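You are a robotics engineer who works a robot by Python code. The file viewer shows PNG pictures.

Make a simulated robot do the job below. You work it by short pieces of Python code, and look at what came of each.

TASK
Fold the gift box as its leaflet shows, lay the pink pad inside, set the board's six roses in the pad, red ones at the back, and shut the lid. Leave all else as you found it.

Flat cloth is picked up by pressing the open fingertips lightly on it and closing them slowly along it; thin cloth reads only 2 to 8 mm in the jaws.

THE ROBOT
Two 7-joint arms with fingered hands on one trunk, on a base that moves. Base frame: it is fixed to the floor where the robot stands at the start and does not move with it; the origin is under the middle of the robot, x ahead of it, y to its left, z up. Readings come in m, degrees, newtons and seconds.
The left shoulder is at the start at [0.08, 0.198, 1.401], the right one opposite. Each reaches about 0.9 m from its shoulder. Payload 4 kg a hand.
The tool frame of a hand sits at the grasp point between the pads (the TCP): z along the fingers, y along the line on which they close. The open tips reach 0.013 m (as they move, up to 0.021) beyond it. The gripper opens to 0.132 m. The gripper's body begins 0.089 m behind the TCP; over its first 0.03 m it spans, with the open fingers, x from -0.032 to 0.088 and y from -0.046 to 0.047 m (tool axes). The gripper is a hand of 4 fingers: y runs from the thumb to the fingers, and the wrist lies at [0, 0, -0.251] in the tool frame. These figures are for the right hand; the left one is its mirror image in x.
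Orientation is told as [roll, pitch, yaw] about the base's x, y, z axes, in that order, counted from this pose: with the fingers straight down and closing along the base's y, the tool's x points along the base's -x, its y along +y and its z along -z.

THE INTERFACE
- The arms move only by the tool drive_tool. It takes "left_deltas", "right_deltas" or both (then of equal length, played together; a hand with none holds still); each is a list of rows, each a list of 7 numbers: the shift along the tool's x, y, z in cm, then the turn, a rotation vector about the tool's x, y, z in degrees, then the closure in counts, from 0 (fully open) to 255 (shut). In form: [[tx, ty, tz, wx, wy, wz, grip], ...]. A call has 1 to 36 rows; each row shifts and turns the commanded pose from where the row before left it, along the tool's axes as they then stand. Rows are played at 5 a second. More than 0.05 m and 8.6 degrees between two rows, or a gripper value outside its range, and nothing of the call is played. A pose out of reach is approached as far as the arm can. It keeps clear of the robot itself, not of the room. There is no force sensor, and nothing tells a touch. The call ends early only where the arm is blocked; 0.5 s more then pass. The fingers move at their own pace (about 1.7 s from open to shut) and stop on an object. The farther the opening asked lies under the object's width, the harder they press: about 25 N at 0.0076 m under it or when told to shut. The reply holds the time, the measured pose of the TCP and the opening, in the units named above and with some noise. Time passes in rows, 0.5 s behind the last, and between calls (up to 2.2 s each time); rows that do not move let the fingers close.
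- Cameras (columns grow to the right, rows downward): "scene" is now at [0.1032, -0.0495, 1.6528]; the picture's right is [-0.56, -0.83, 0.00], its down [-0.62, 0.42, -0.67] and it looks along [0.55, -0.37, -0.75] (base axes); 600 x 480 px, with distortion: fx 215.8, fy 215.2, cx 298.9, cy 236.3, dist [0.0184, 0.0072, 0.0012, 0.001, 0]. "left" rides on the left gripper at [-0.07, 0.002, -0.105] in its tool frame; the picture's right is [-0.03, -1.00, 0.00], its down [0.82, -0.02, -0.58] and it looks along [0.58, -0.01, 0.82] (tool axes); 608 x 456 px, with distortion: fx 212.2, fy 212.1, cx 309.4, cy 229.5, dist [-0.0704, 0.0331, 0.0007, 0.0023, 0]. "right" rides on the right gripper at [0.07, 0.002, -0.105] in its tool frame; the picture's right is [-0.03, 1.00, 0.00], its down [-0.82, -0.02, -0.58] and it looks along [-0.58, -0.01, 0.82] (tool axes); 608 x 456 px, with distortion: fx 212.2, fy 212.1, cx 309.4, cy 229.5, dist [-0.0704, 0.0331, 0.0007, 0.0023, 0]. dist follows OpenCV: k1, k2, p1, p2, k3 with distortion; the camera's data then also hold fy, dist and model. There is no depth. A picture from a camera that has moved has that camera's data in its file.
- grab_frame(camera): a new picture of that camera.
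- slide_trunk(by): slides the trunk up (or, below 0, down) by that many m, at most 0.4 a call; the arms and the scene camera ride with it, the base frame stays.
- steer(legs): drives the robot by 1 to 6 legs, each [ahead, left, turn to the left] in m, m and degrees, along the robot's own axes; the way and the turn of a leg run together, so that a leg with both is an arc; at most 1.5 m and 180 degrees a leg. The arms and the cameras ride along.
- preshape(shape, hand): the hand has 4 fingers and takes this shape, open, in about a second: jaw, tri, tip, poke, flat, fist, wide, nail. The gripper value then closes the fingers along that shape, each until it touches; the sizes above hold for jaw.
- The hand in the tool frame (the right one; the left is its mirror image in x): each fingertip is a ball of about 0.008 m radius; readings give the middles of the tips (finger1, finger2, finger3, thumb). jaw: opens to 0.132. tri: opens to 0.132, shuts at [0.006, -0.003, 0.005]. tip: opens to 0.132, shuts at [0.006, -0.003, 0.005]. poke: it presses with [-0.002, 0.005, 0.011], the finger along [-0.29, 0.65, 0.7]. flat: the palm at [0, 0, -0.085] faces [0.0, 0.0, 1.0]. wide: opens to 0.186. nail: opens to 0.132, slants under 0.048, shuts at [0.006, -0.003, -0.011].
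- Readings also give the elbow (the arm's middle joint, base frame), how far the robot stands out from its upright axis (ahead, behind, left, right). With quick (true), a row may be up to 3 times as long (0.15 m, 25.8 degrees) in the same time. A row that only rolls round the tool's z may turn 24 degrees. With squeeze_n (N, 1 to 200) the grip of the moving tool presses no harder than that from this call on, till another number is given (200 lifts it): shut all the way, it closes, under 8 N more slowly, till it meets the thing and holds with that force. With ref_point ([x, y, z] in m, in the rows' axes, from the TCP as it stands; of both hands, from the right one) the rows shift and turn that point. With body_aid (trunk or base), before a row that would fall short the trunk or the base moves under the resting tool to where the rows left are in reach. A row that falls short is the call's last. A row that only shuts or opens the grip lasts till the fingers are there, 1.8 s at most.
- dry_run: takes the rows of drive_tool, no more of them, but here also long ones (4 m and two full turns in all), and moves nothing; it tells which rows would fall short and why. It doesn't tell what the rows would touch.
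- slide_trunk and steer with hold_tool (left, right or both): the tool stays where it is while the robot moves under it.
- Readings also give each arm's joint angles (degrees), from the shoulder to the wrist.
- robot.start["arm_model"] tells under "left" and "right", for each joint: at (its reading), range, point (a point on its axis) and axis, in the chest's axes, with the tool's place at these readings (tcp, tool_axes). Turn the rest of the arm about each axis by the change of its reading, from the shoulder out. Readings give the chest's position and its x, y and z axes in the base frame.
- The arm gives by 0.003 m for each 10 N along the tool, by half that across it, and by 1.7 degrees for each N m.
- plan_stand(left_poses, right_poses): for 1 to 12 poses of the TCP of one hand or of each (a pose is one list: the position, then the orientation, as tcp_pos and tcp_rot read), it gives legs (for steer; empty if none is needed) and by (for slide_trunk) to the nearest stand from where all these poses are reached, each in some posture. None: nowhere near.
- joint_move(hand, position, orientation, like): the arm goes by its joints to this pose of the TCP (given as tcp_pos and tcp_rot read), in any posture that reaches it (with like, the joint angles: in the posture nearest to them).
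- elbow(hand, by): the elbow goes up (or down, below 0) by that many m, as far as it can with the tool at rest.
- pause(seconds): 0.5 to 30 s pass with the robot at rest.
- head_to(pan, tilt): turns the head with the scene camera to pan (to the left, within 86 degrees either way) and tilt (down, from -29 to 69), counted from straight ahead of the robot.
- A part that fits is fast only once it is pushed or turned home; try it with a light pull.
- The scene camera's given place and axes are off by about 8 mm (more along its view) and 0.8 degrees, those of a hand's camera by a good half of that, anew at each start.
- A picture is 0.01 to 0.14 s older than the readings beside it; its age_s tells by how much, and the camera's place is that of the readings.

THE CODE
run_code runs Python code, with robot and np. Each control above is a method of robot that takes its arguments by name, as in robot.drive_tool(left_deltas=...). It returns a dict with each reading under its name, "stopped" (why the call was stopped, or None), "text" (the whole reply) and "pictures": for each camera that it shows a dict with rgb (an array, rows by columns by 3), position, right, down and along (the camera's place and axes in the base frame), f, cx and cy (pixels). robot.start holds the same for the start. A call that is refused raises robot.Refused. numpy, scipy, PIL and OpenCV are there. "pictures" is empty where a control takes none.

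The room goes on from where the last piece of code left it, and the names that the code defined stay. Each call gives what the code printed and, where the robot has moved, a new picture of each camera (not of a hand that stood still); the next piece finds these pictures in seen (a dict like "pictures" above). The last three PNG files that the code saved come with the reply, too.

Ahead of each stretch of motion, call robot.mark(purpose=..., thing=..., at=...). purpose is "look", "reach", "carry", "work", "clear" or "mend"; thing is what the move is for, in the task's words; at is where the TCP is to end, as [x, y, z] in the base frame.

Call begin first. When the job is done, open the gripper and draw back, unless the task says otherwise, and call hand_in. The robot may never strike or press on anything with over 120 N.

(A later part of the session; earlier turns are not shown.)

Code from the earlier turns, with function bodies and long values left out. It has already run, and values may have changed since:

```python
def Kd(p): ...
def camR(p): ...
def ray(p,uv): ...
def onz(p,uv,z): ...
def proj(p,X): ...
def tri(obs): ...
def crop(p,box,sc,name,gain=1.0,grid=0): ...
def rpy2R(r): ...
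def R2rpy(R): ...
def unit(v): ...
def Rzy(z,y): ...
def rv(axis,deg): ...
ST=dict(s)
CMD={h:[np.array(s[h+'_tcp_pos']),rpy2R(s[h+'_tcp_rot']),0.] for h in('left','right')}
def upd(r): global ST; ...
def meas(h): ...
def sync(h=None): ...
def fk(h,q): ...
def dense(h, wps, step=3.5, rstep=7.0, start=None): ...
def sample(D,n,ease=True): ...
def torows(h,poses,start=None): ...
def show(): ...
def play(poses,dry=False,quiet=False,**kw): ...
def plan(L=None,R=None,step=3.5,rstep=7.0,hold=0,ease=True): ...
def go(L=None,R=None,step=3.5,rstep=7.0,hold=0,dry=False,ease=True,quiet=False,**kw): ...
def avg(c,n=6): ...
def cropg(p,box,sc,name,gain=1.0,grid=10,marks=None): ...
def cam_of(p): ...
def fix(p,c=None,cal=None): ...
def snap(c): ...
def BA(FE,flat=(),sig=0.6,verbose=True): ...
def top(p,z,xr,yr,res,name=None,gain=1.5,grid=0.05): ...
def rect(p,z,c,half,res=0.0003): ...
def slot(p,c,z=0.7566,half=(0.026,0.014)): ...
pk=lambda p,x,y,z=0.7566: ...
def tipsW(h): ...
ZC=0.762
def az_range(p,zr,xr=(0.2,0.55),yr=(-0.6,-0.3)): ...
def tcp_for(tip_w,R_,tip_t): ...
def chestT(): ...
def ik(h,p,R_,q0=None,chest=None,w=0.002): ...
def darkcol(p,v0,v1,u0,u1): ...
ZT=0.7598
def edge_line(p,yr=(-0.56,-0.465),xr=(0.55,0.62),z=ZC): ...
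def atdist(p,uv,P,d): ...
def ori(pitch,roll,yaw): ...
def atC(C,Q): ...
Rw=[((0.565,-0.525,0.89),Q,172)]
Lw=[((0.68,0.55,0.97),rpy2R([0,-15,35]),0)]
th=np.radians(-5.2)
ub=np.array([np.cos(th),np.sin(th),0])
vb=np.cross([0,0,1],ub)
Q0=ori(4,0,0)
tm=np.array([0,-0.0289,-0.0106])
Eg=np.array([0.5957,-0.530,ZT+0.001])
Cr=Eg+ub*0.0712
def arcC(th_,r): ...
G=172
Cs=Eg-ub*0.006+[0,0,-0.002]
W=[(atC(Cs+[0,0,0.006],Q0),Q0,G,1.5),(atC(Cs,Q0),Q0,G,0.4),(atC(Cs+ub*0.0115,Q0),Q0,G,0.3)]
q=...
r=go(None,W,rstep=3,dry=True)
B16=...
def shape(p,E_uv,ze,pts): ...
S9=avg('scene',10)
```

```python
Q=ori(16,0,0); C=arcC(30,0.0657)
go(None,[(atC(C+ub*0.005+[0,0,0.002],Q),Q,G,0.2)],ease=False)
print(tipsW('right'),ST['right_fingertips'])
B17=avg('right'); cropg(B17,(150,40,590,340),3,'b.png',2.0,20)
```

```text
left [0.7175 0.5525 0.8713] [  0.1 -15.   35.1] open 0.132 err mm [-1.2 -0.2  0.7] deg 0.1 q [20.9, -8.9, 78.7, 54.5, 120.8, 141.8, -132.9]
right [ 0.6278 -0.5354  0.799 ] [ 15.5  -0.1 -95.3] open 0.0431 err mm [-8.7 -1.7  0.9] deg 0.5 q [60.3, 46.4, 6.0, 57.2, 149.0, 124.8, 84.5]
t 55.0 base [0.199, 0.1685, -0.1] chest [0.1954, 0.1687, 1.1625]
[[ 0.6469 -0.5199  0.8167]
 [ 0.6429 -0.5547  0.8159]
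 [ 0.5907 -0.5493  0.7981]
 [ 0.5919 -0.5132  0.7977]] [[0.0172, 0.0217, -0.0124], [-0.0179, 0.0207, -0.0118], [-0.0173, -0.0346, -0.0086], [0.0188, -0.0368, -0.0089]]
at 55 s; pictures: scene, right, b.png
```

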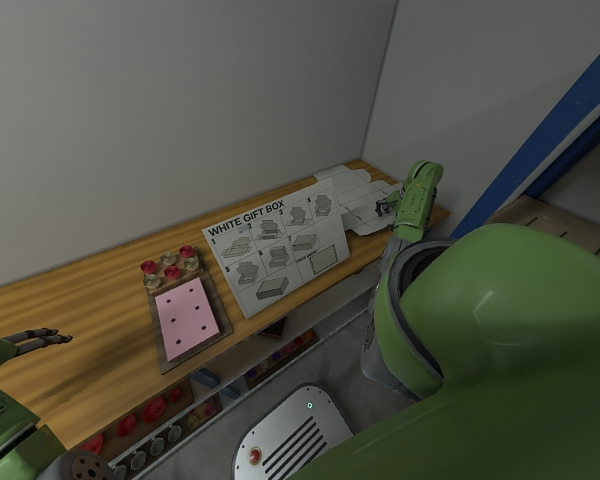

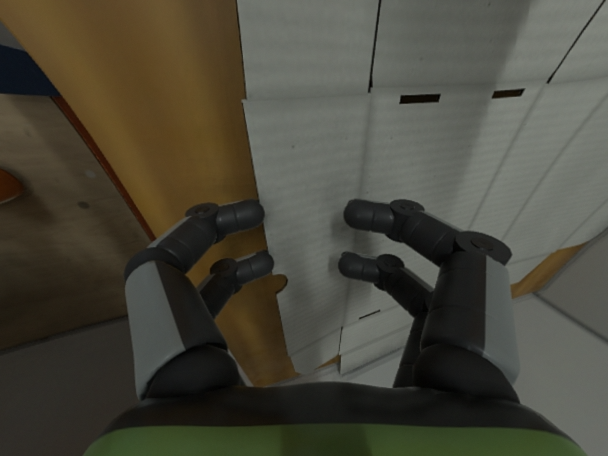

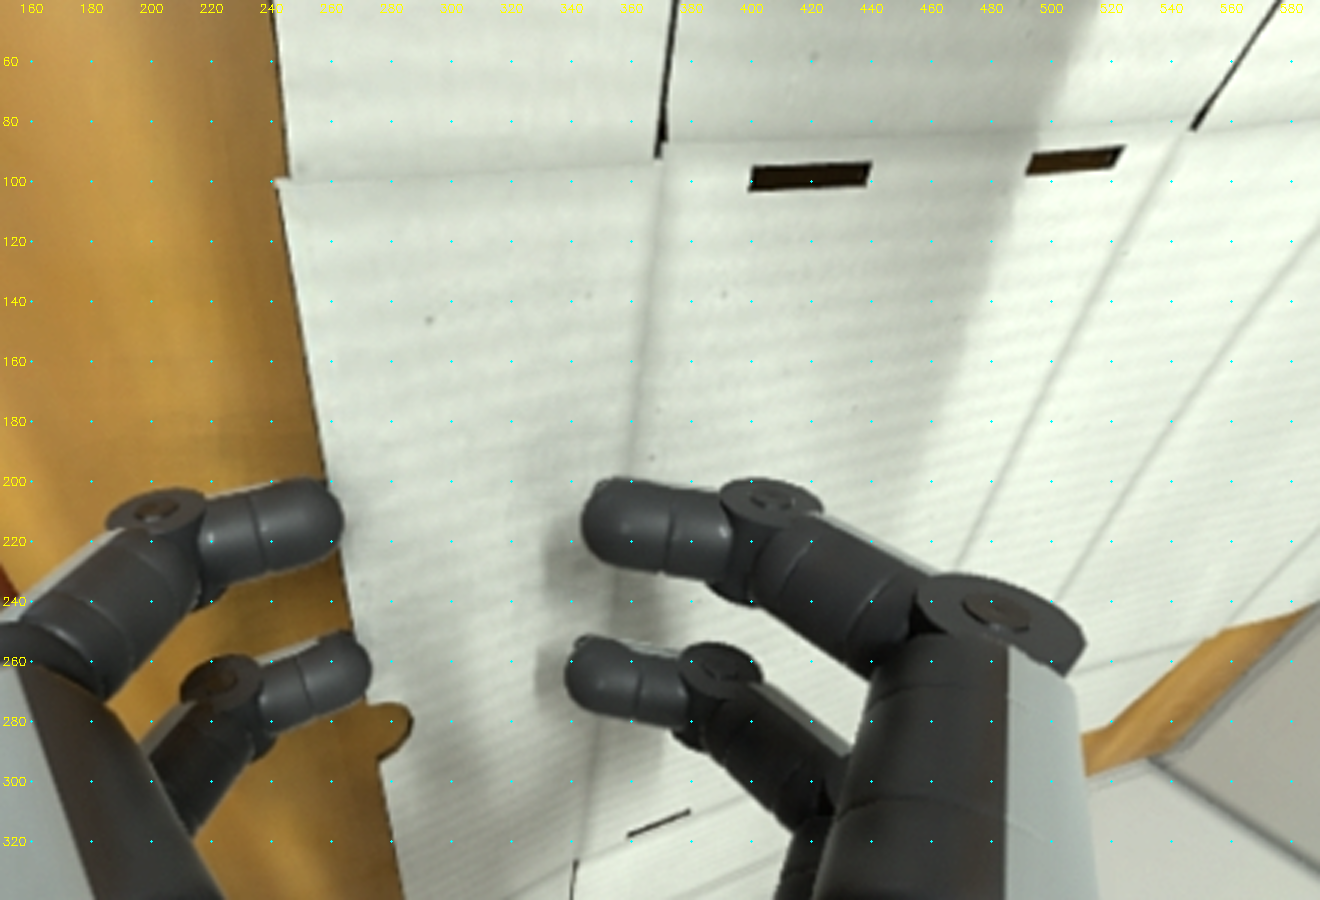

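```python
shape(B17,(241.5,99.3),0.7925,(((369,92),0.0712),((399.7,99.7),0.0937),((439.5,97.3),0.125),((492.5,94.3),0.175),((522.5,91.7),0.207),((547.5,82),0.230)))
```

```text
E [ 0.6048 -0.4626  0.7925]
0.0712 [ 0.6738 -0.4685  0.7759]
0.0937 [ 0.6957 -0.4748  0.7737]
0.125 [ 0.7271 -0.4771  0.7711]
0.175 [ 0.7767 -0.4815  0.7662]
0.207 [ 0.8085 -0.4841  0.7629]
0.23 [ 0.8317 -0.4817  0.7605]
at 55 s; pictures: none, as the robot has not moved
```

```python
go(None,[(atC(arcC(45,0.066),Q),Q,G,0.3)],ease=False)
print(tipsW('right'),ST['right_fingertips'])
B18=avg('right'); cropg(B18,(150,40,590,340),3,'b.png',2.0,20)
```

```text
left [0.7174 0.5534 0.8694] [  0.1 -14.8  35.2] open 0.132 err mm [-1.3  0.7 -1.2] deg 0.2 q [20.9, -8.9, 78.7, 54.5, 120.8, 141.8, -132.9]
right [ 0.6397 -0.5363  0.8139] [ 15.7  -0.2 -95.1] open 0.0422 err mm [-2.  -2.1  3.9] deg 0.4 q [59.7, 47.9, 6.5, 56.2, 148.4, 126.0, 84.5]
t 56.5 base [0.1993, 0.1684, -0.0] chest [0.1977, 0.1683, 1.1616]
[[ 0.6587 -0.5207  0.8316]
 [ 0.6548 -0.5556  0.8309]
 [ 0.6063 -0.5516  0.8161]
 [ 0.6085 -0.5156  0.8154]] [[0.0172, 0.0217, -0.0124], [-0.0179, 0.0207, -0.0118], [-0.0182, -0.0301, -0.0107], [0.0178, -0.0313, -0.0104]]
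at 57 s; pictures: scene, right, b.png
```

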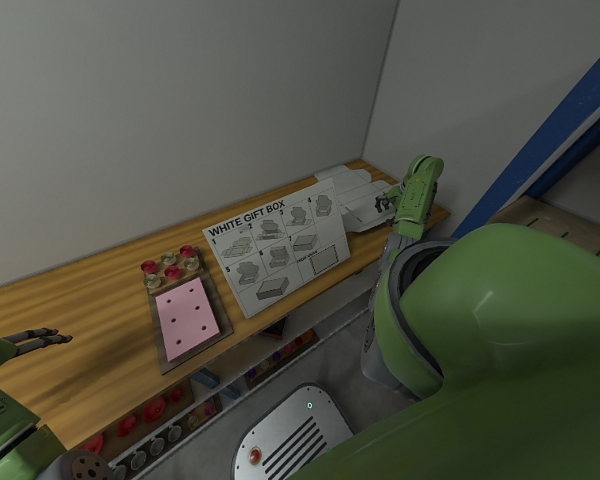

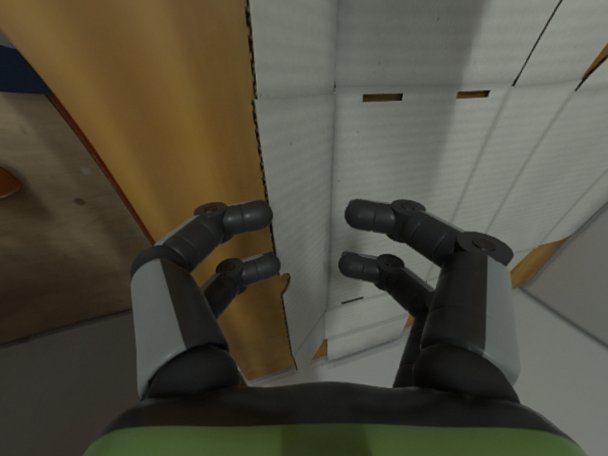

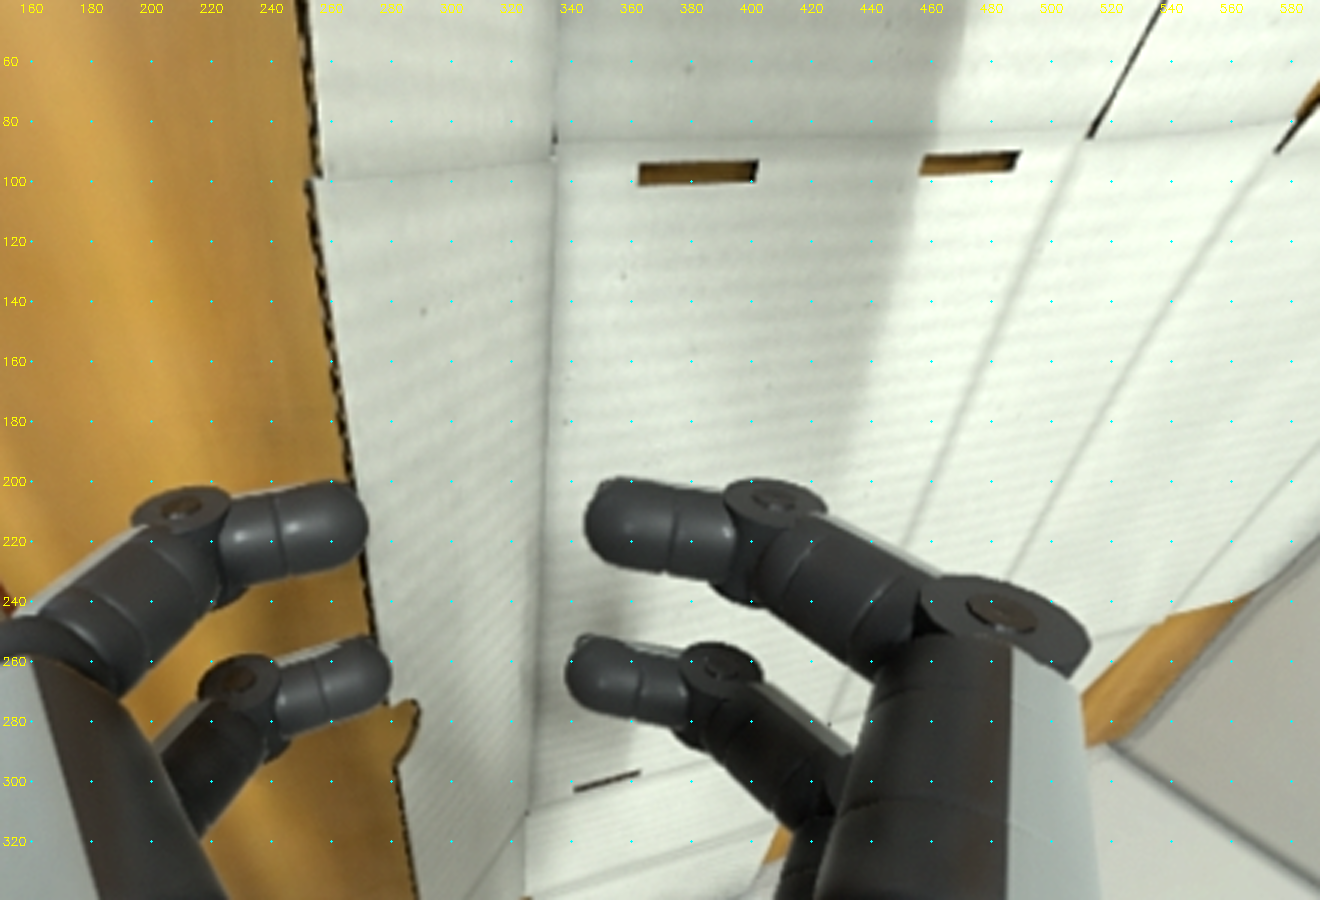

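```python
W=[]
for t,r_,pi in((55,0.066,15),(65,0.0645,13),(75,0.061,11),(85,0.056,9),(95,0.050,8)):
    Q=ori(pi,0,0); W.append((atC(arcC(t,r_),Q),Q,G,0.7))
r=go(None,W,dry=True)
if 'every row' in r['text']:
    go(None,W)
    print(tipsW('right'),ST['right_fingertips'])
    B19=avg('right'); cropg(B19,(150,40,590,340),3,'b.png',2.0,20)
```

```text
every row is in reach
right fingertips at the last pose, as now bent (base frame): [[0.716, -0.524, 0.825], [0.712, -0.559, 0.825], [0.661, -0.555, 0.817], [0.663, -0.519, 0.817]]
left [0.7177 0.5554 0.8693] [  0.  -14.8  35.2] open 0.132 err mm [-1.   2.7 -1.3] deg 0.2 q [20.9, -9.0, 78.7, 54.5, 120.8, 141.8, -132.9]
right [ 0.693  -0.5402  0.8274] [  7.8  -0.6 -95.2] open 0.0412 err mm [ 0.4 -1.4 17.3] deg 0.6 q [53.1, 73.3, -6.3, 28.8, 150.1, 109.7, 96.9]
t 59.1 base [0.1993, 0.1684, -0.1] chest [0.197, 0.1707, 1.1618]
[[ 0.7202 -0.5252  0.8411]
 [ 0.7176 -0.5606  0.8425]
 [ 0.6662 -0.5558  0.8407]
 [ 0.6689 -0.5195  0.8398]] [[0.0173, 0.0274, -0.0103], [-0.0182, 0.0281, -0.0112], [-0.0181, -0.0233, -0.0164], [0.0183, -0.0239, -0.016]]
at 59 s; pictures: scene, right, b.png
```

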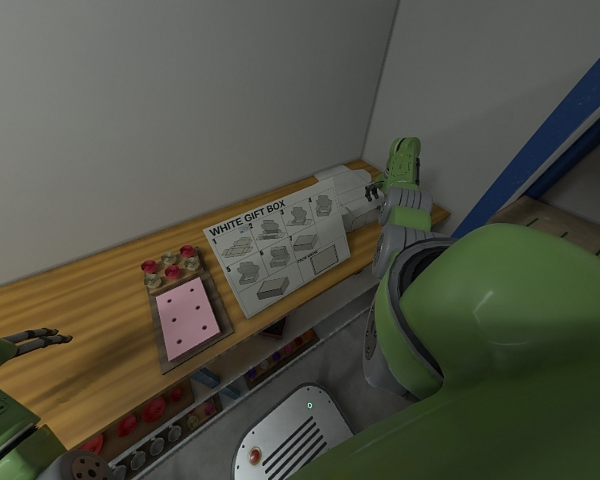

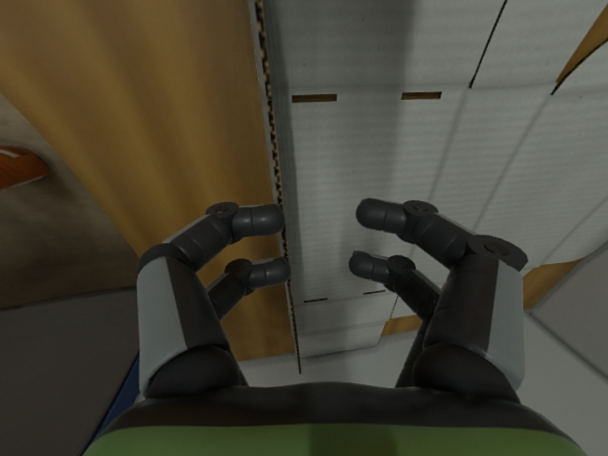

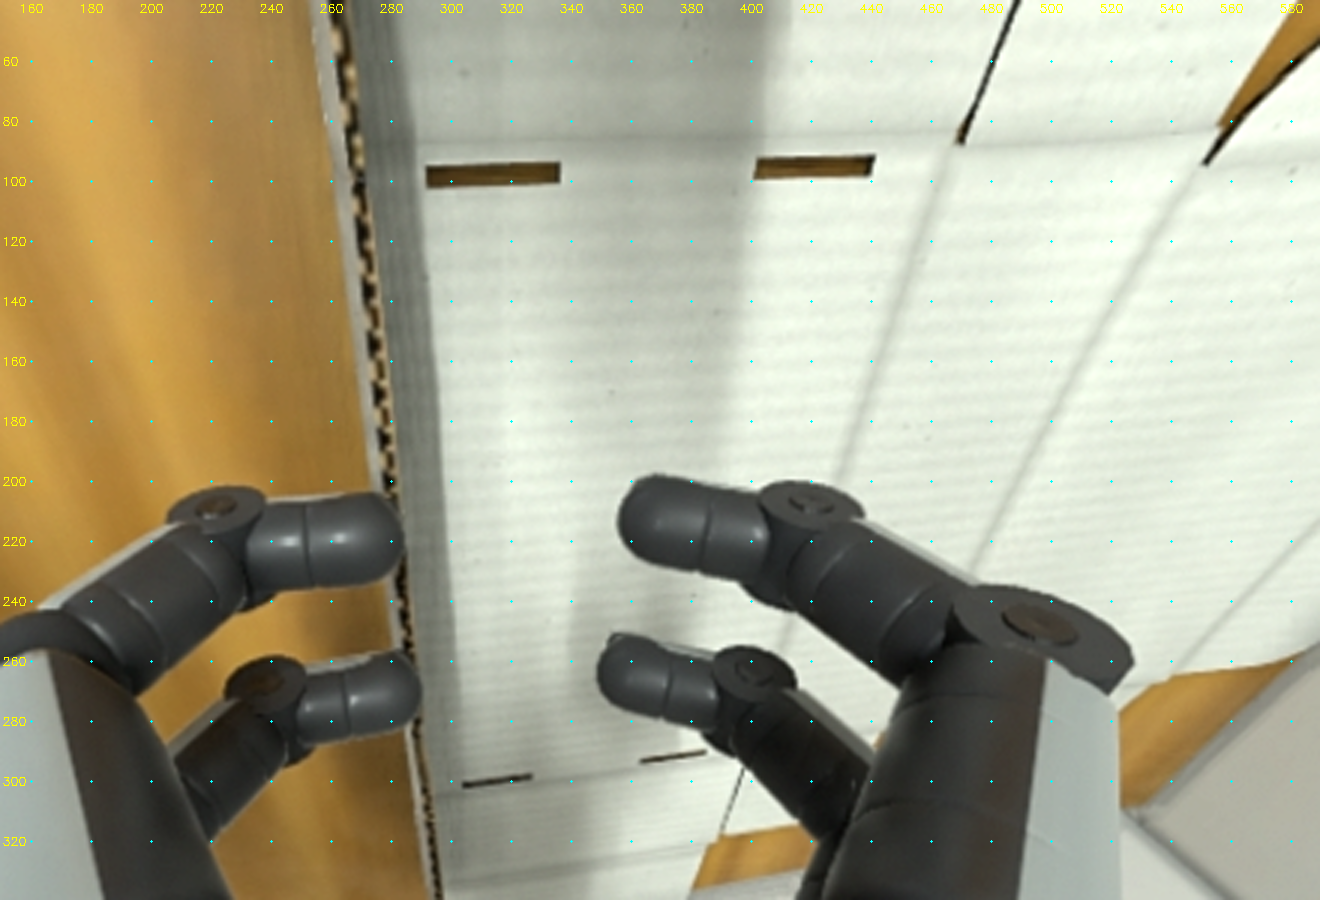

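```python
robot.mark(purpose='reach',thing='gift box front wall',at=[0.655,-0.54,0.805])
pc=CMD['right'][0]
Q=ori(10,8,0)
go(None,[(pc+[0,0,0.03],None,G,1.0),(np.array([0.655,-0.535,0.875]),Q,G,2.0)])
B20=avg('right')
r=upd(robot.preshape(shape='jaw',hand='right')); CMD['right'][2]=0; show()
B21=avg('right'); cropg(B21,(150,0,590,380),3,'b.png',2.0,20)
S10=avg('scene',10); cropg(S10,(300,150,430,250),8,'a.png',1.6)
```

```text
left [0.7192 0.5527 0.8704] [  0.3 -14.7  35.1] open 0.132 err mm [ 0.5  0.  -0.2] deg 0.2 q [21.0, -9.2, 79.0, 54.6, 120.7, 142.0, -133.1]
right [ 0.6557 -0.5357  0.8757] [ 10.1  -8.  -95.4] open 0.0419 err mm [ 0.7 -0.7  0.7] deg 0.2 q [54.3, 48.5, 14.6, 55.8, 132.4, 134.8, 81.1]
t 61.0 base [0.1992, 0.1685, -0.1] chest [0.2002, 0.168, 1.1616]
left [0.7191 0.5528 0.8703] [  0.3 -14.7  35.1] open 0.132 err mm [ 0.4  0.1 -0.3] deg 0.2 q [21.0, -9.2, 79.0, 54.6, 120.7, 141.9, -133.1]
right [ 0.6552 -0.5356  0.8756] [ 10.   -7.9 -95.3] open 0.1247 err mm [ 0.2 -0.6  0.6] deg 0.1 q [54.3, 48.5, 14.7, 55.8, 132.3, 135.0, 80.9]
t 61.9 base [0.1992, 0.1684, -0.1] chest [0.2002, 0.168, 1.1616]
at 62 s; pictures: scene, right, b.png, a.png
```

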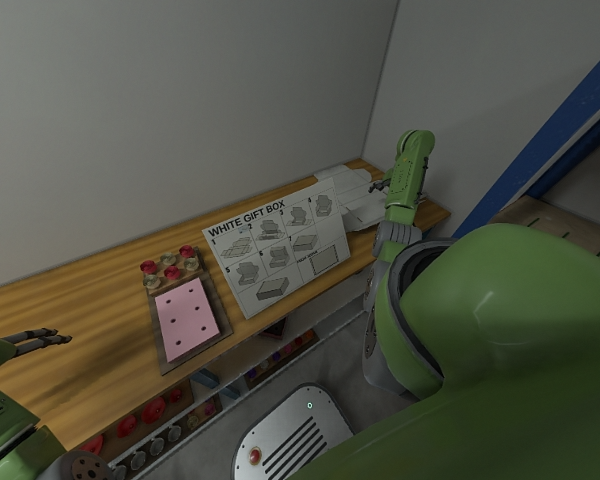

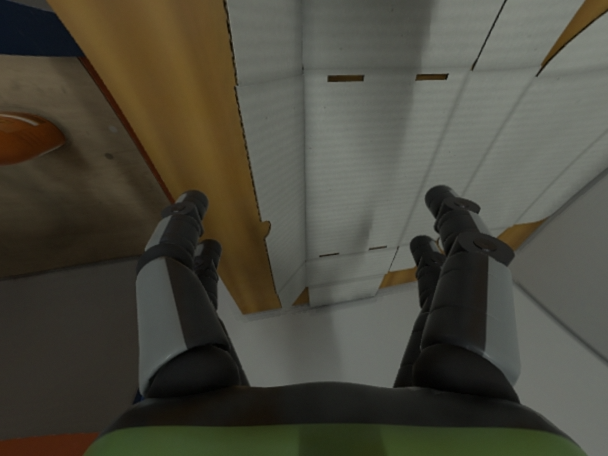

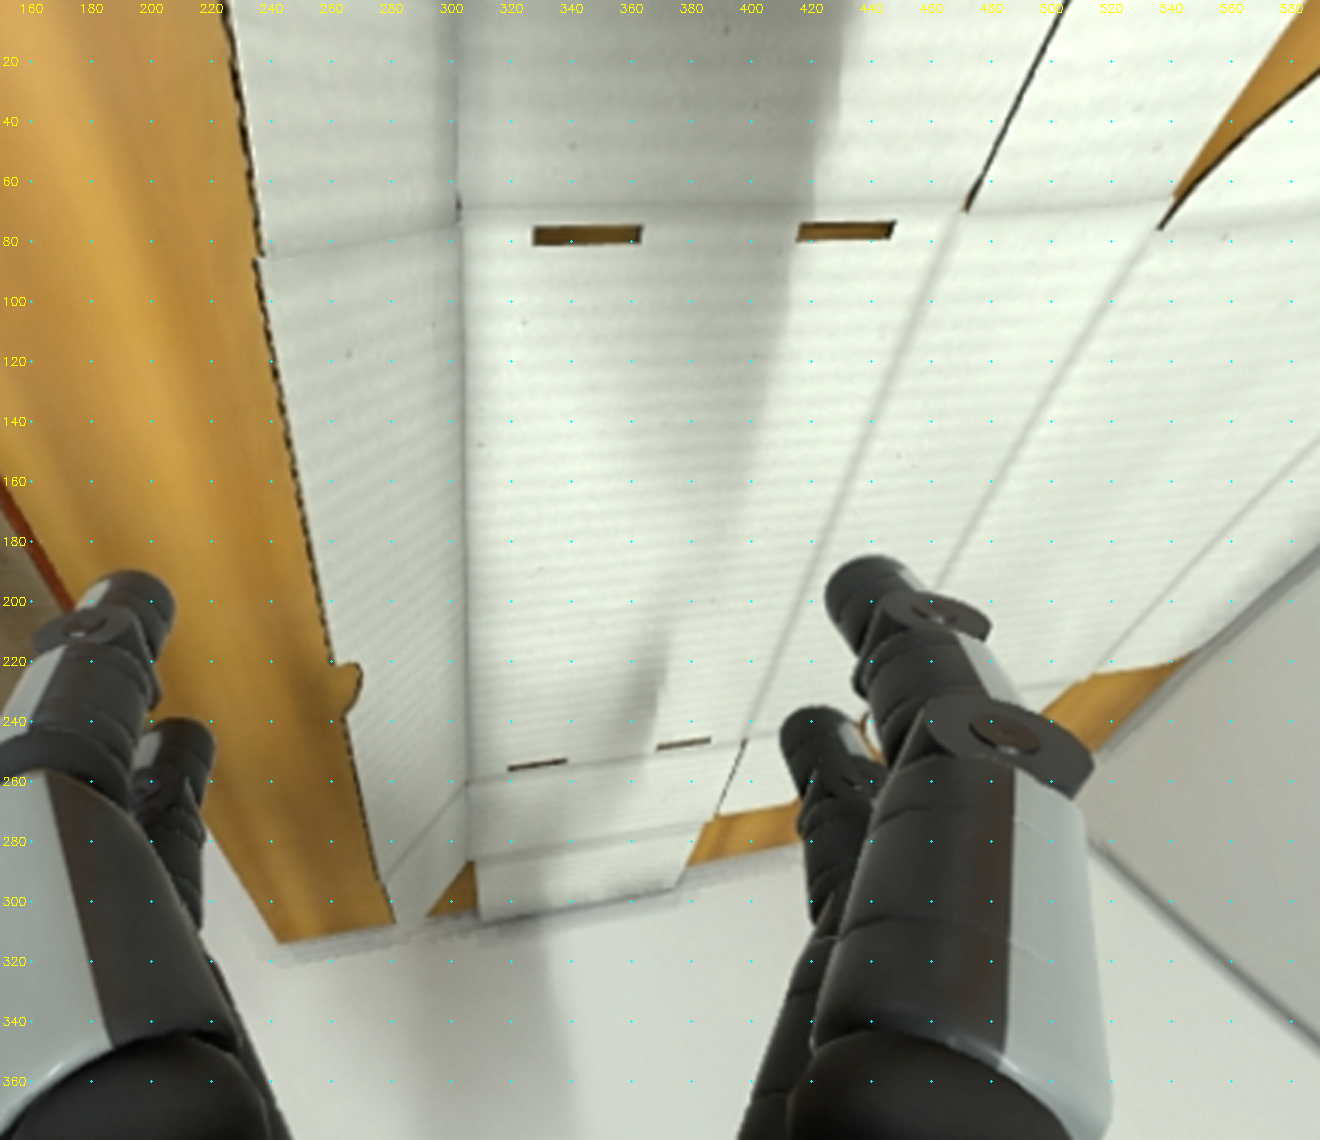

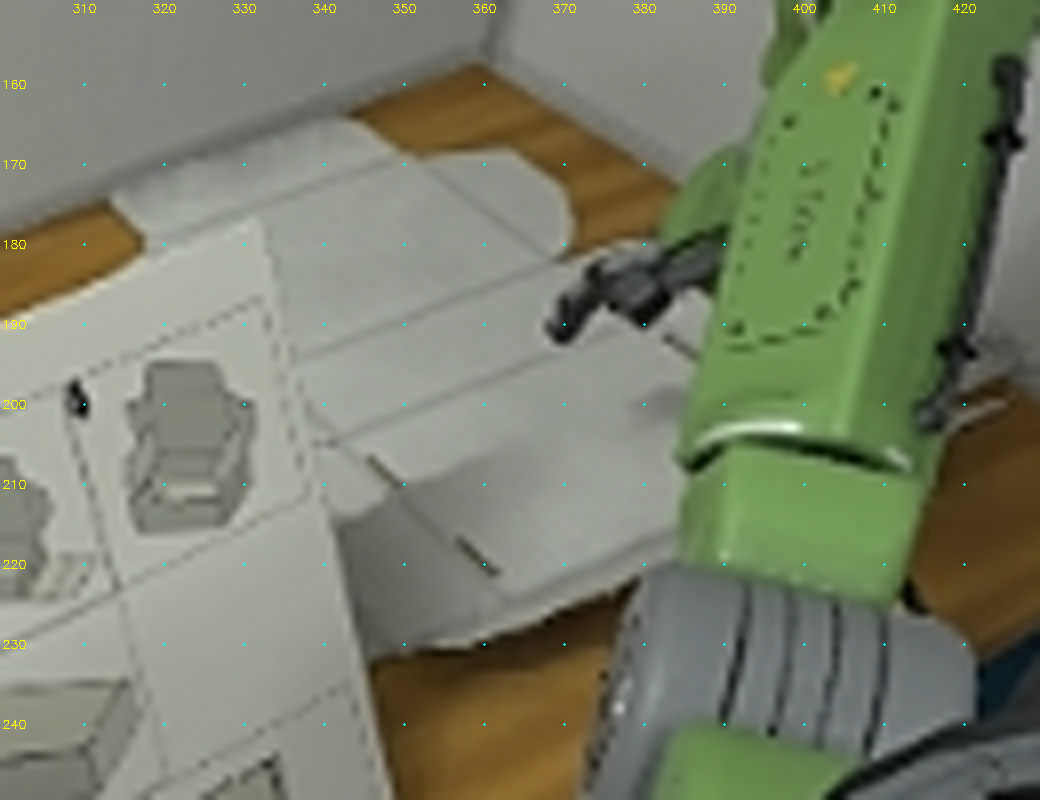

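```python
def panel_angle(p,uvs,Cr_,axis,d0,r,zdir=np.array([0,0,1.])):
    # angle of a panel hinged at Cr_ along axis, flat direction d0, from pixels on its outer edge (radius r)
    q=fix(p); o=q['position']; out=[]
    for uv in uvs:
        ry=ray(q,uv)[0]; a=np.array([(o-Cr_)@d0,(o-Cr_)@zdir]); b=np.array([ry@d0,ry@zdir])
        A=b@b;B=a@b;Cc=a@a-r*r;D=B*B-A*Cc
        out.append([round(float(np.degrees(np.arctan2(*(a+b*((-B+s_*np.sqrt(max(D,0)))/A))[::-1]))),1) for s_ in(-1,1)])
    return out
print(onz(fix(B21),[(303,74),(305.5,260)],ZC))
Cr2=onz(fix(B21),[(303,74)],ZC)[0]
print(panel_angle(B21,[(235.5,86),(260,221),(277,292)],Cr2,vb,-ub,0.072))
print(panel_angle(B19,[(269,100),(279,195),(294,330)],Cr2,vb,-ub,0.072))
print(panel_angle(B18,[(253,100),(266,198)],Cr2,vb,-ub,0.072))
cropg(B20,(200,0,400,300),3,'a.png',2.0,20)
```

```text
[[ 0.6742 -0.4681  0.762 ]
 [ 0.6529 -0.7055  0.762 ]]
[[46.8, -33.9], [45.8, -32.2], [49.3, -38.0]]
[[95.6, -92.6], [95.7, -92.7], [95.4, -92.0]]
[[41.6, -47.0], [41.3, -46.4]]
at 62 s; pictures: a.png
```

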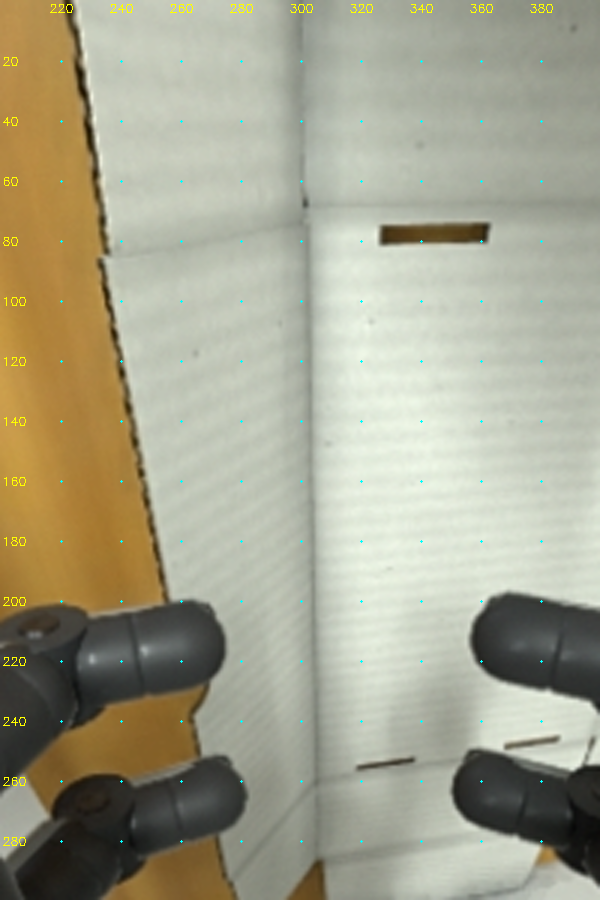

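```python
th=np.radians(-5.15); ub=np.array([np.cos(th),np.sin(th),0]); vb=np.cross([0,0,1],ub); Rb=rpy2R([0,0,-90-5.15])
Z=np.array([0,0,1.])
Cp=Cr2-vb*0.088+ub*(-0.001); Cp[2]=ZT+0.001; print(Cp)
def onwall(t,r): return Cp+r*(-np.cos(np.radians(t))*ub+np.sin(np.radians(t))*Z)
Q=ori(26,0,0)
W=[(onwall(58,0.10),ori(22,0,0),120),(onwall(56,0.07),Q,140,2.0),(onwall(62,0.038),Q,150,2.0)]
q=None
for w in W: q,e,ea,_=ik('right',w[0],w[1],q); print(w[0],q.round(0),round(e,1))
r=go(None,W,dry=True)
if 'every row' in r['text']:
    go(None,W)
    go(None,[(onwall(63,0.037),Q,255)],ease=False,hold=3)
    print(tipsW('right'),ST['right_fingertips'])
    B22=avg('right'); cropg(B22,(150,0,590,380),3,'b.png',2.0,20)
```

```text
[ 0.6653 -0.5557  0.7608]
[ 0.6126 -0.5509  0.8456] [ 65.  44.  12.  60. 152. 130.  80.] 0.0
[ 0.6263 -0.5522  0.8188] [ 65.  43.   9.  60. 161. 121.  85.] 0.0
[ 0.6476 -0.5541  0.7944] [ 63.  54. -12.  66. 163. 114.  88.] 1.8
every row is in reach
right fingertips at the last pose, as now bent (base frame): [[0.718, -0.543, 0.823], [0.715, -0.579, 0.823], [0.583, -0.567, 0.758], [0.587, -0.53, 0.758]]
left [0.7189 0.5528 0.8703] [  0.3 -14.7  35.1] open 0.132 err mm [ 0.2  0.1 -0.3] deg 0.2 q [21.0, -9.2, 78.9, 54.6, 120.8, 141.9, -133.0]
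right [ 0.6467 -0.5521  0.7951] [ 26.1   0.2 -95.2] open 0.0542 err mm [-0.9  2.   0.7] deg 0.2 q [63.3, 45.9, 5.0, 56.4, 165.0, 113.1, 88.7]
t 64.2 base [0.1992, 0.1684, -0.1] chest [0.1998, 0.168, 1.1616]
left [0.7191 0.5528 0.8702] [  0.3 -14.7  35.1] open 0.132 err mm [ 0.4  0.1 -0.4] deg 0.2 q [21.0, -9.2, 78.9, 54.6, 120.8, 141.9, -133.0]
right [ 0.6469 -0.5521  0.7949] [ 26.2   0.3 -95.2] open 0.0145 err mm [-1.7  2.1  1.1] deg 0.4 q [63.3, 45.9, 4.9, 56.4, 165.1, 113.1, 88.6]
t 67.0 base [0.1992, 0.1684, -0.1] chest [0.2, 0.1678, 1.1616]
[[ 0.6532 -0.5352  0.7965]
 [ 0.6499 -0.5712  0.7959]
 [ 0.6385 -0.5695  0.79  ]
 [ 0.6416 -0.5334  0.7892]] [[0.0174, 0.0049, 0.0007], [-0.0187, 0.0047, 0.0011], [-0.0181, -0.0082, 0.0013], [0.0181, -0.0088, 0.0021]]
at 67 s; pictures: scene, right, b.png
```

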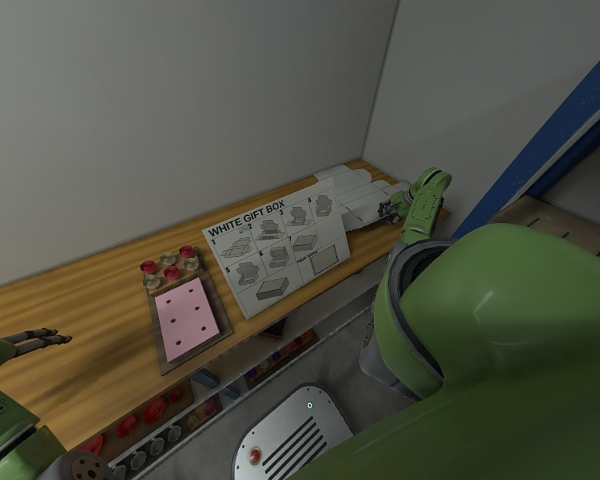

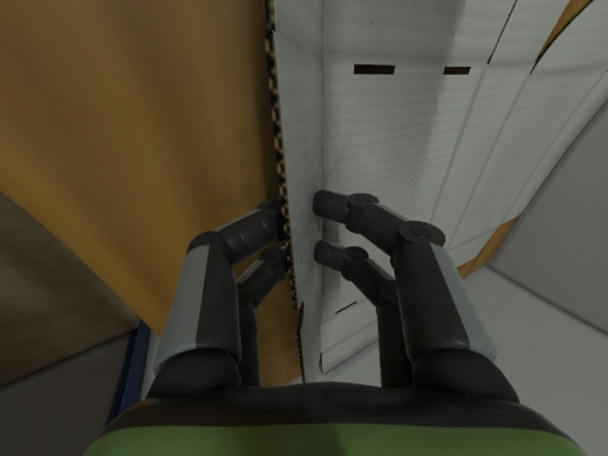

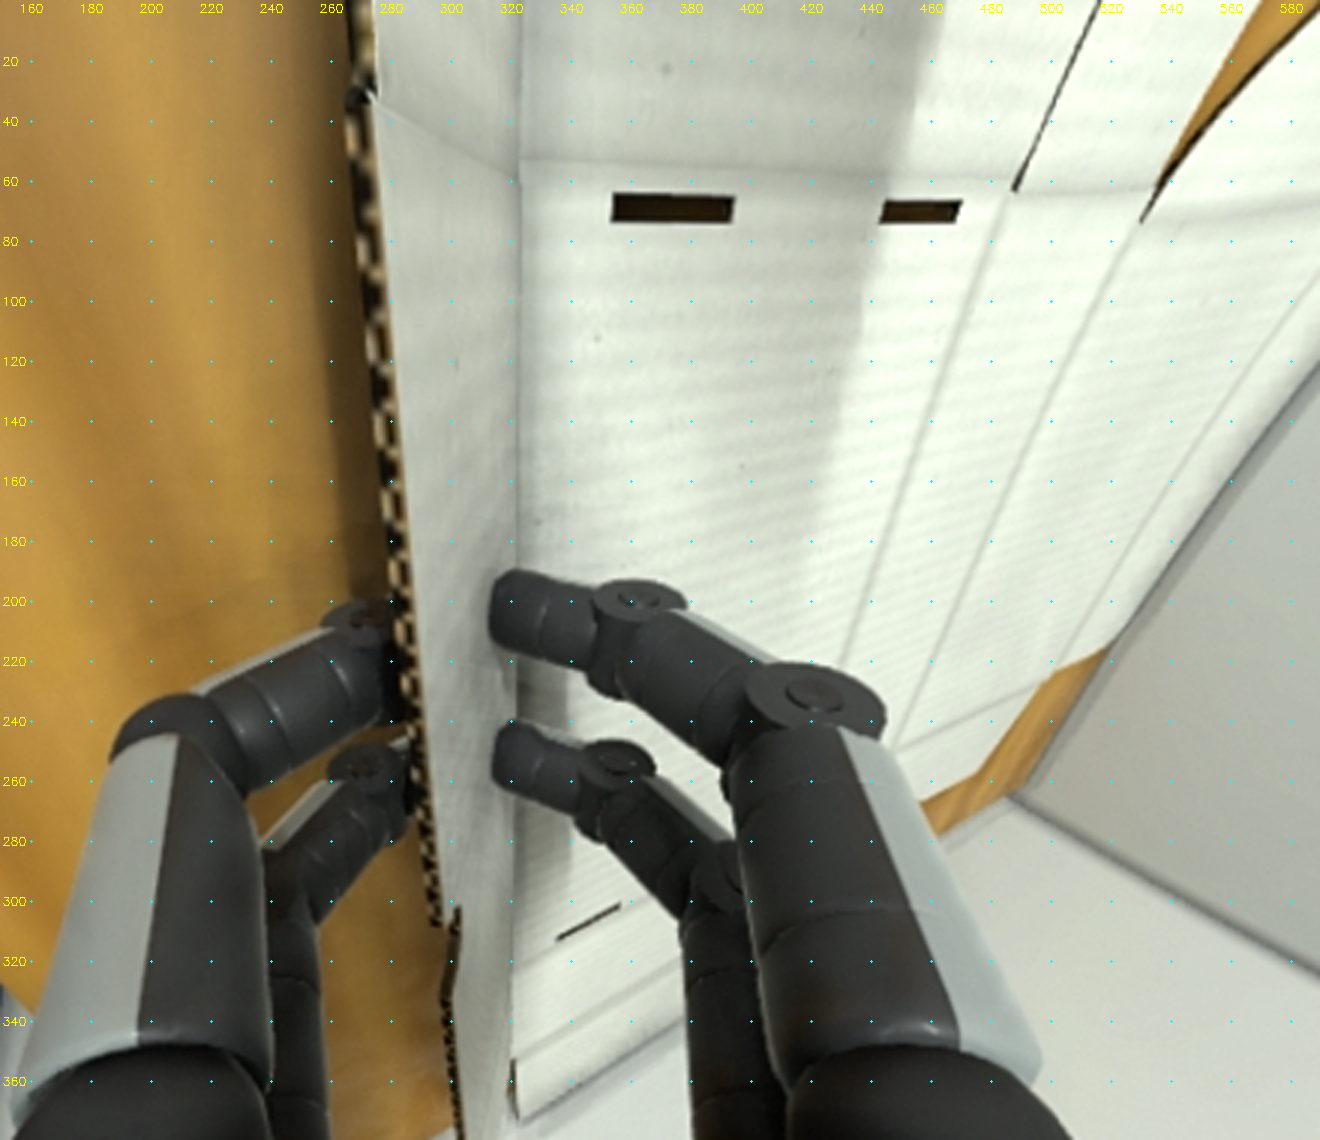

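```python
robot.mark(purpose='carry',thing='gift box blank',at=[0.62,0.78,0.80])
pc=CMD['right'][0].copy()
W=[(pc+[-0.008,0,0.025],ori(25,0,1.5),255,1.5),(pc+[-0.02,0.001,0.08],ori(25,0,3),255,2.5),(pc+[-0.035,0.0015,0.16],ori(25,0,3),255,2.5)]
r=go(None,W,dry=True)
if 'every row' in r['text']:
    go(None,W); print(ST['right_fingertips'])
    B23=avg('right'); cropg(B23,(150,0,590,380),3,'b.png',2.0,20)
    S11=avg('scene',10); cropg(S11,(290,130,450,260),7,'a.png',1.6)
```

```text
every row is in reach
right fingertips at the last pose, as now bent (base frame): [[0.617, -0.534, 0.957], [0.617, -0.57, 0.957], [0.605, -0.569, 0.951], [0.606, -0.533, 0.95]]
left [0.7191 0.5526 0.8702] [  0.3 -14.7  35.1] open 0.132 err mm [ 0.4 -0.1 -0.4] deg 0.2 q [21.0, -9.1, 78.9, 54.6, 120.8, 141.9, -133.0]
right [ 0.6119 -0.5525  0.9561] [ 25.1   0.3 -92.2] open 0.0145 err mm [-1.7  0.2  2.3] deg 0.3 q [66.5, 50.4, 20.5, 55.2, 144.2, 148.4, 67.6]
t 69.3 base [0.1992, 0.1684, -0.1] chest [0.1999, 0.1676, 1.1616]
[[0.0172, 0.0049, 0.0], [-0.0187, 0.0047, 0.0011], [-0.0181, -0.0082, 0.0013], [0.0175, -0.0081, 0.0026]]
at 69 s; pictures: scene, right, b.png, a.png
```

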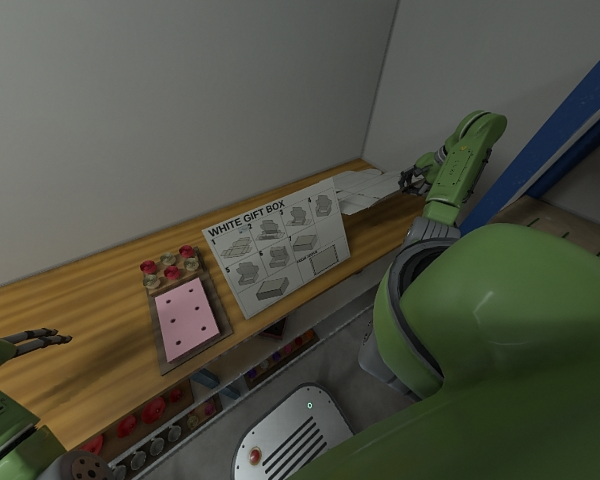

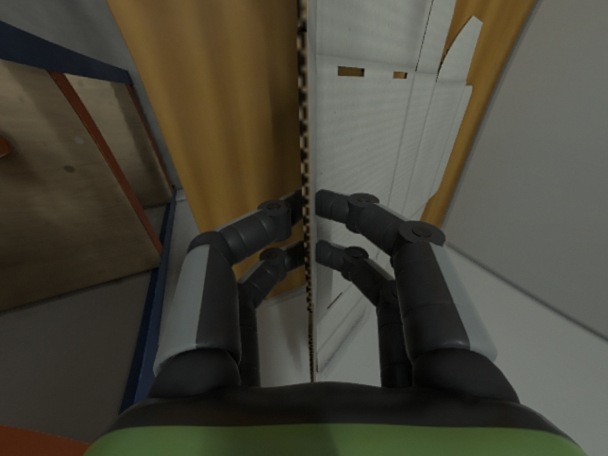

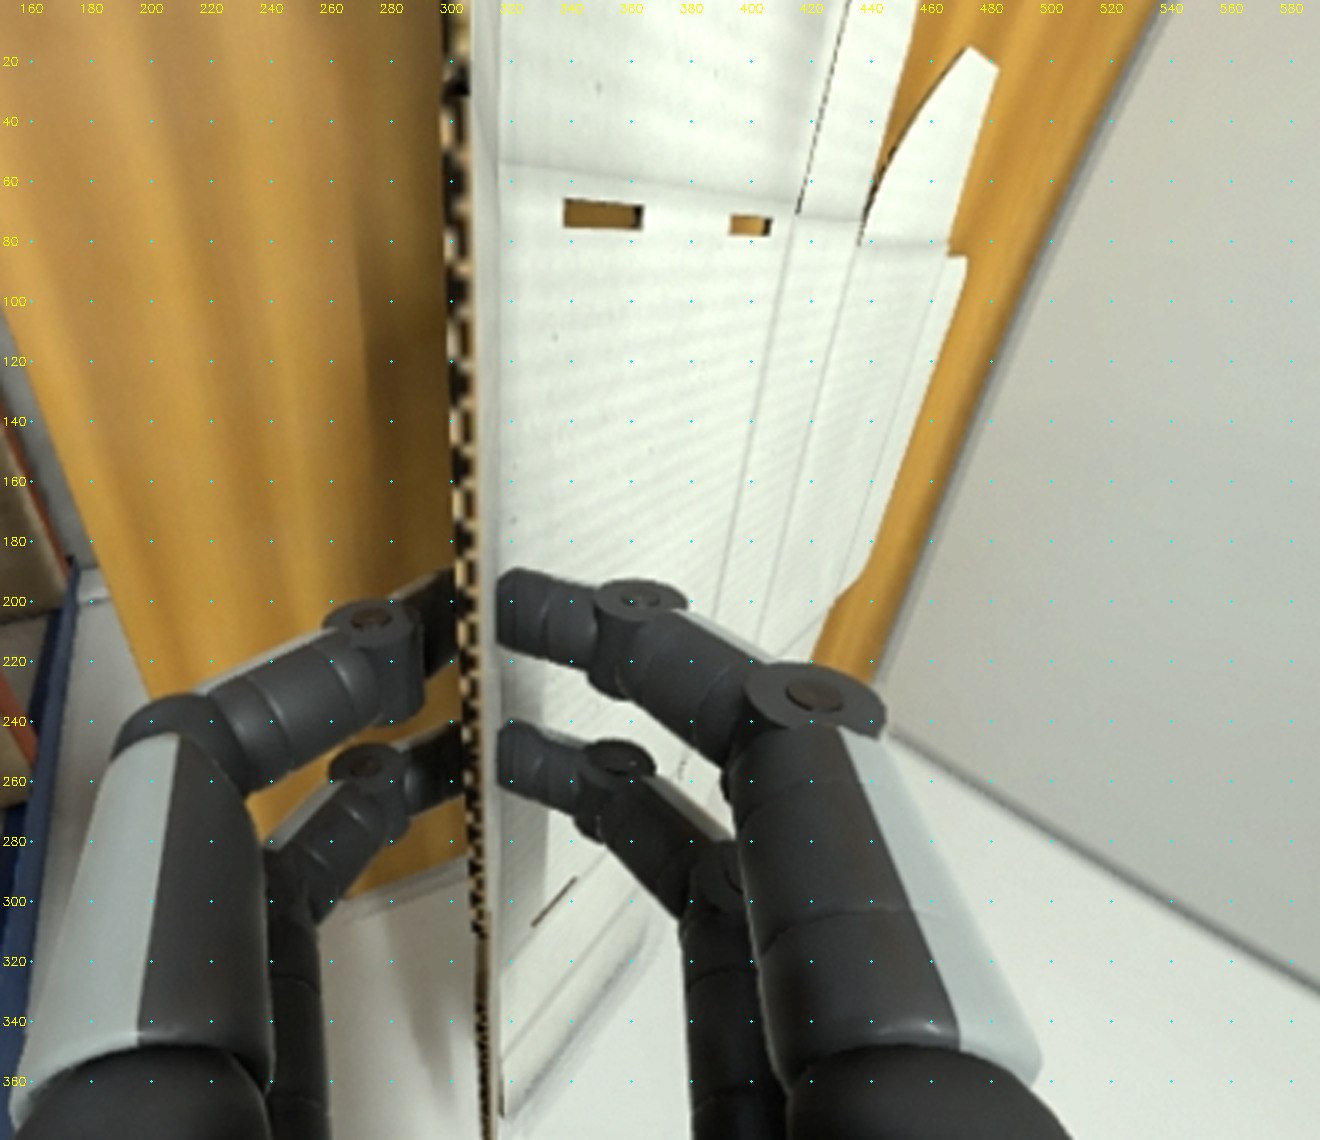

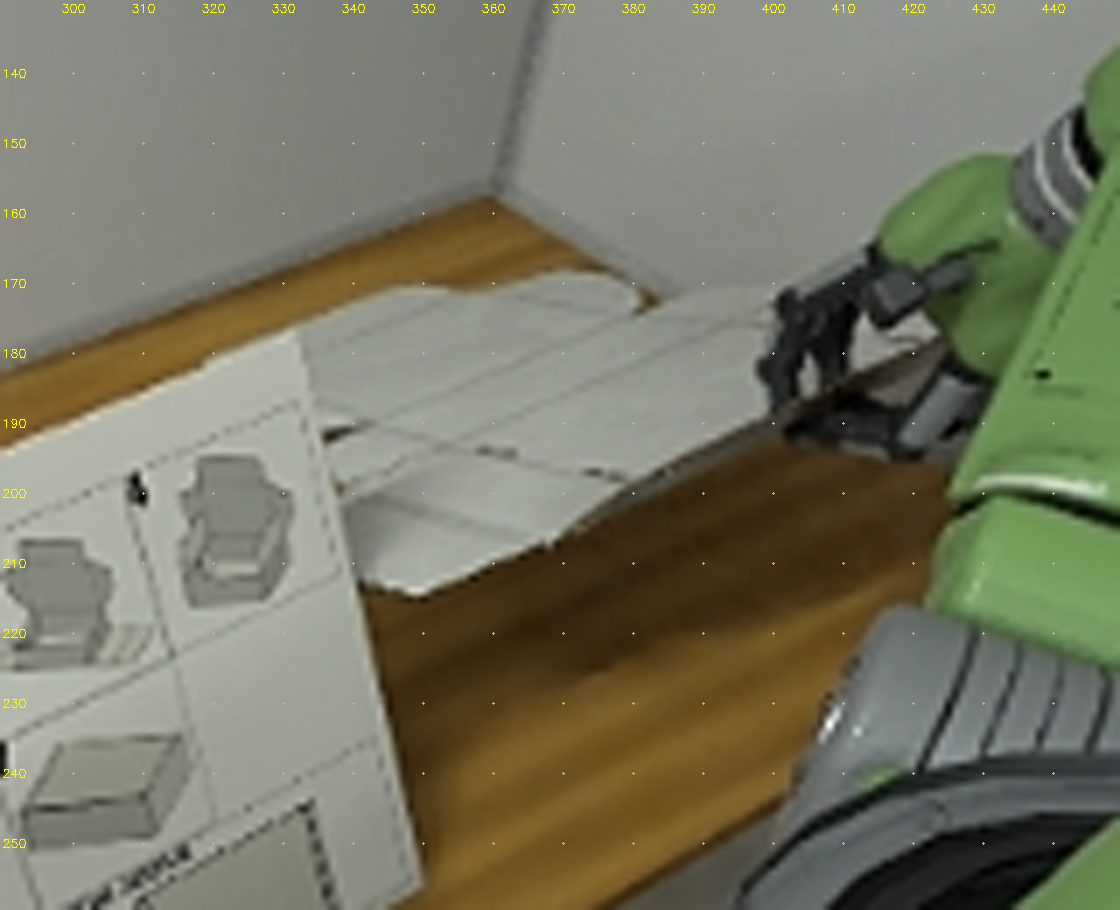

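```python
print(ST['trunk travel left (down, up)'])
r=upd(robot.slide_trunk(by=0.255)); print(r['stopped']); sync(); show(); print(ST['right_fingertips'])
B24=avg('right'); cropg(B24,(150,0,590,380),3,'b.png',2.0,20)
S12=avg('scene',10); cropg(S12,(270,130,450,290),6,'a.png',1.6)
```

```text
[-0.571, 0.269]
None
left [0.7189 0.5521 1.1244] [  0.3 -14.7  35.1] open 0.132 err mm [0. 0. 0.] deg 0.0 q [21.1, -9.6, 80.5, 53.2, 121.0, 141.6, -132.9]
right [ 0.6129 -0.5517  1.2111] [ 25.1   0.2 -92.1] open 0.0146 err mm [0. 0. 0.] deg 0.0 q [66.4, 50.4, 21.1, 55.2, 143.8, 148.9, 67.4]
t 73.9 base [0.1991, 0.1684, -0.1] chest [0.2001, 0.1672, 1.4138]
[[0.0183, 0.0046, 0.0003], [-0.0187, 0.0047, 0.0011], [-0.0181, -0.0082, 0.0013], [0.0179, -0.0078, 0.0012]]
at 74 s; pictures: scene, right, left, b.png, a.png
```

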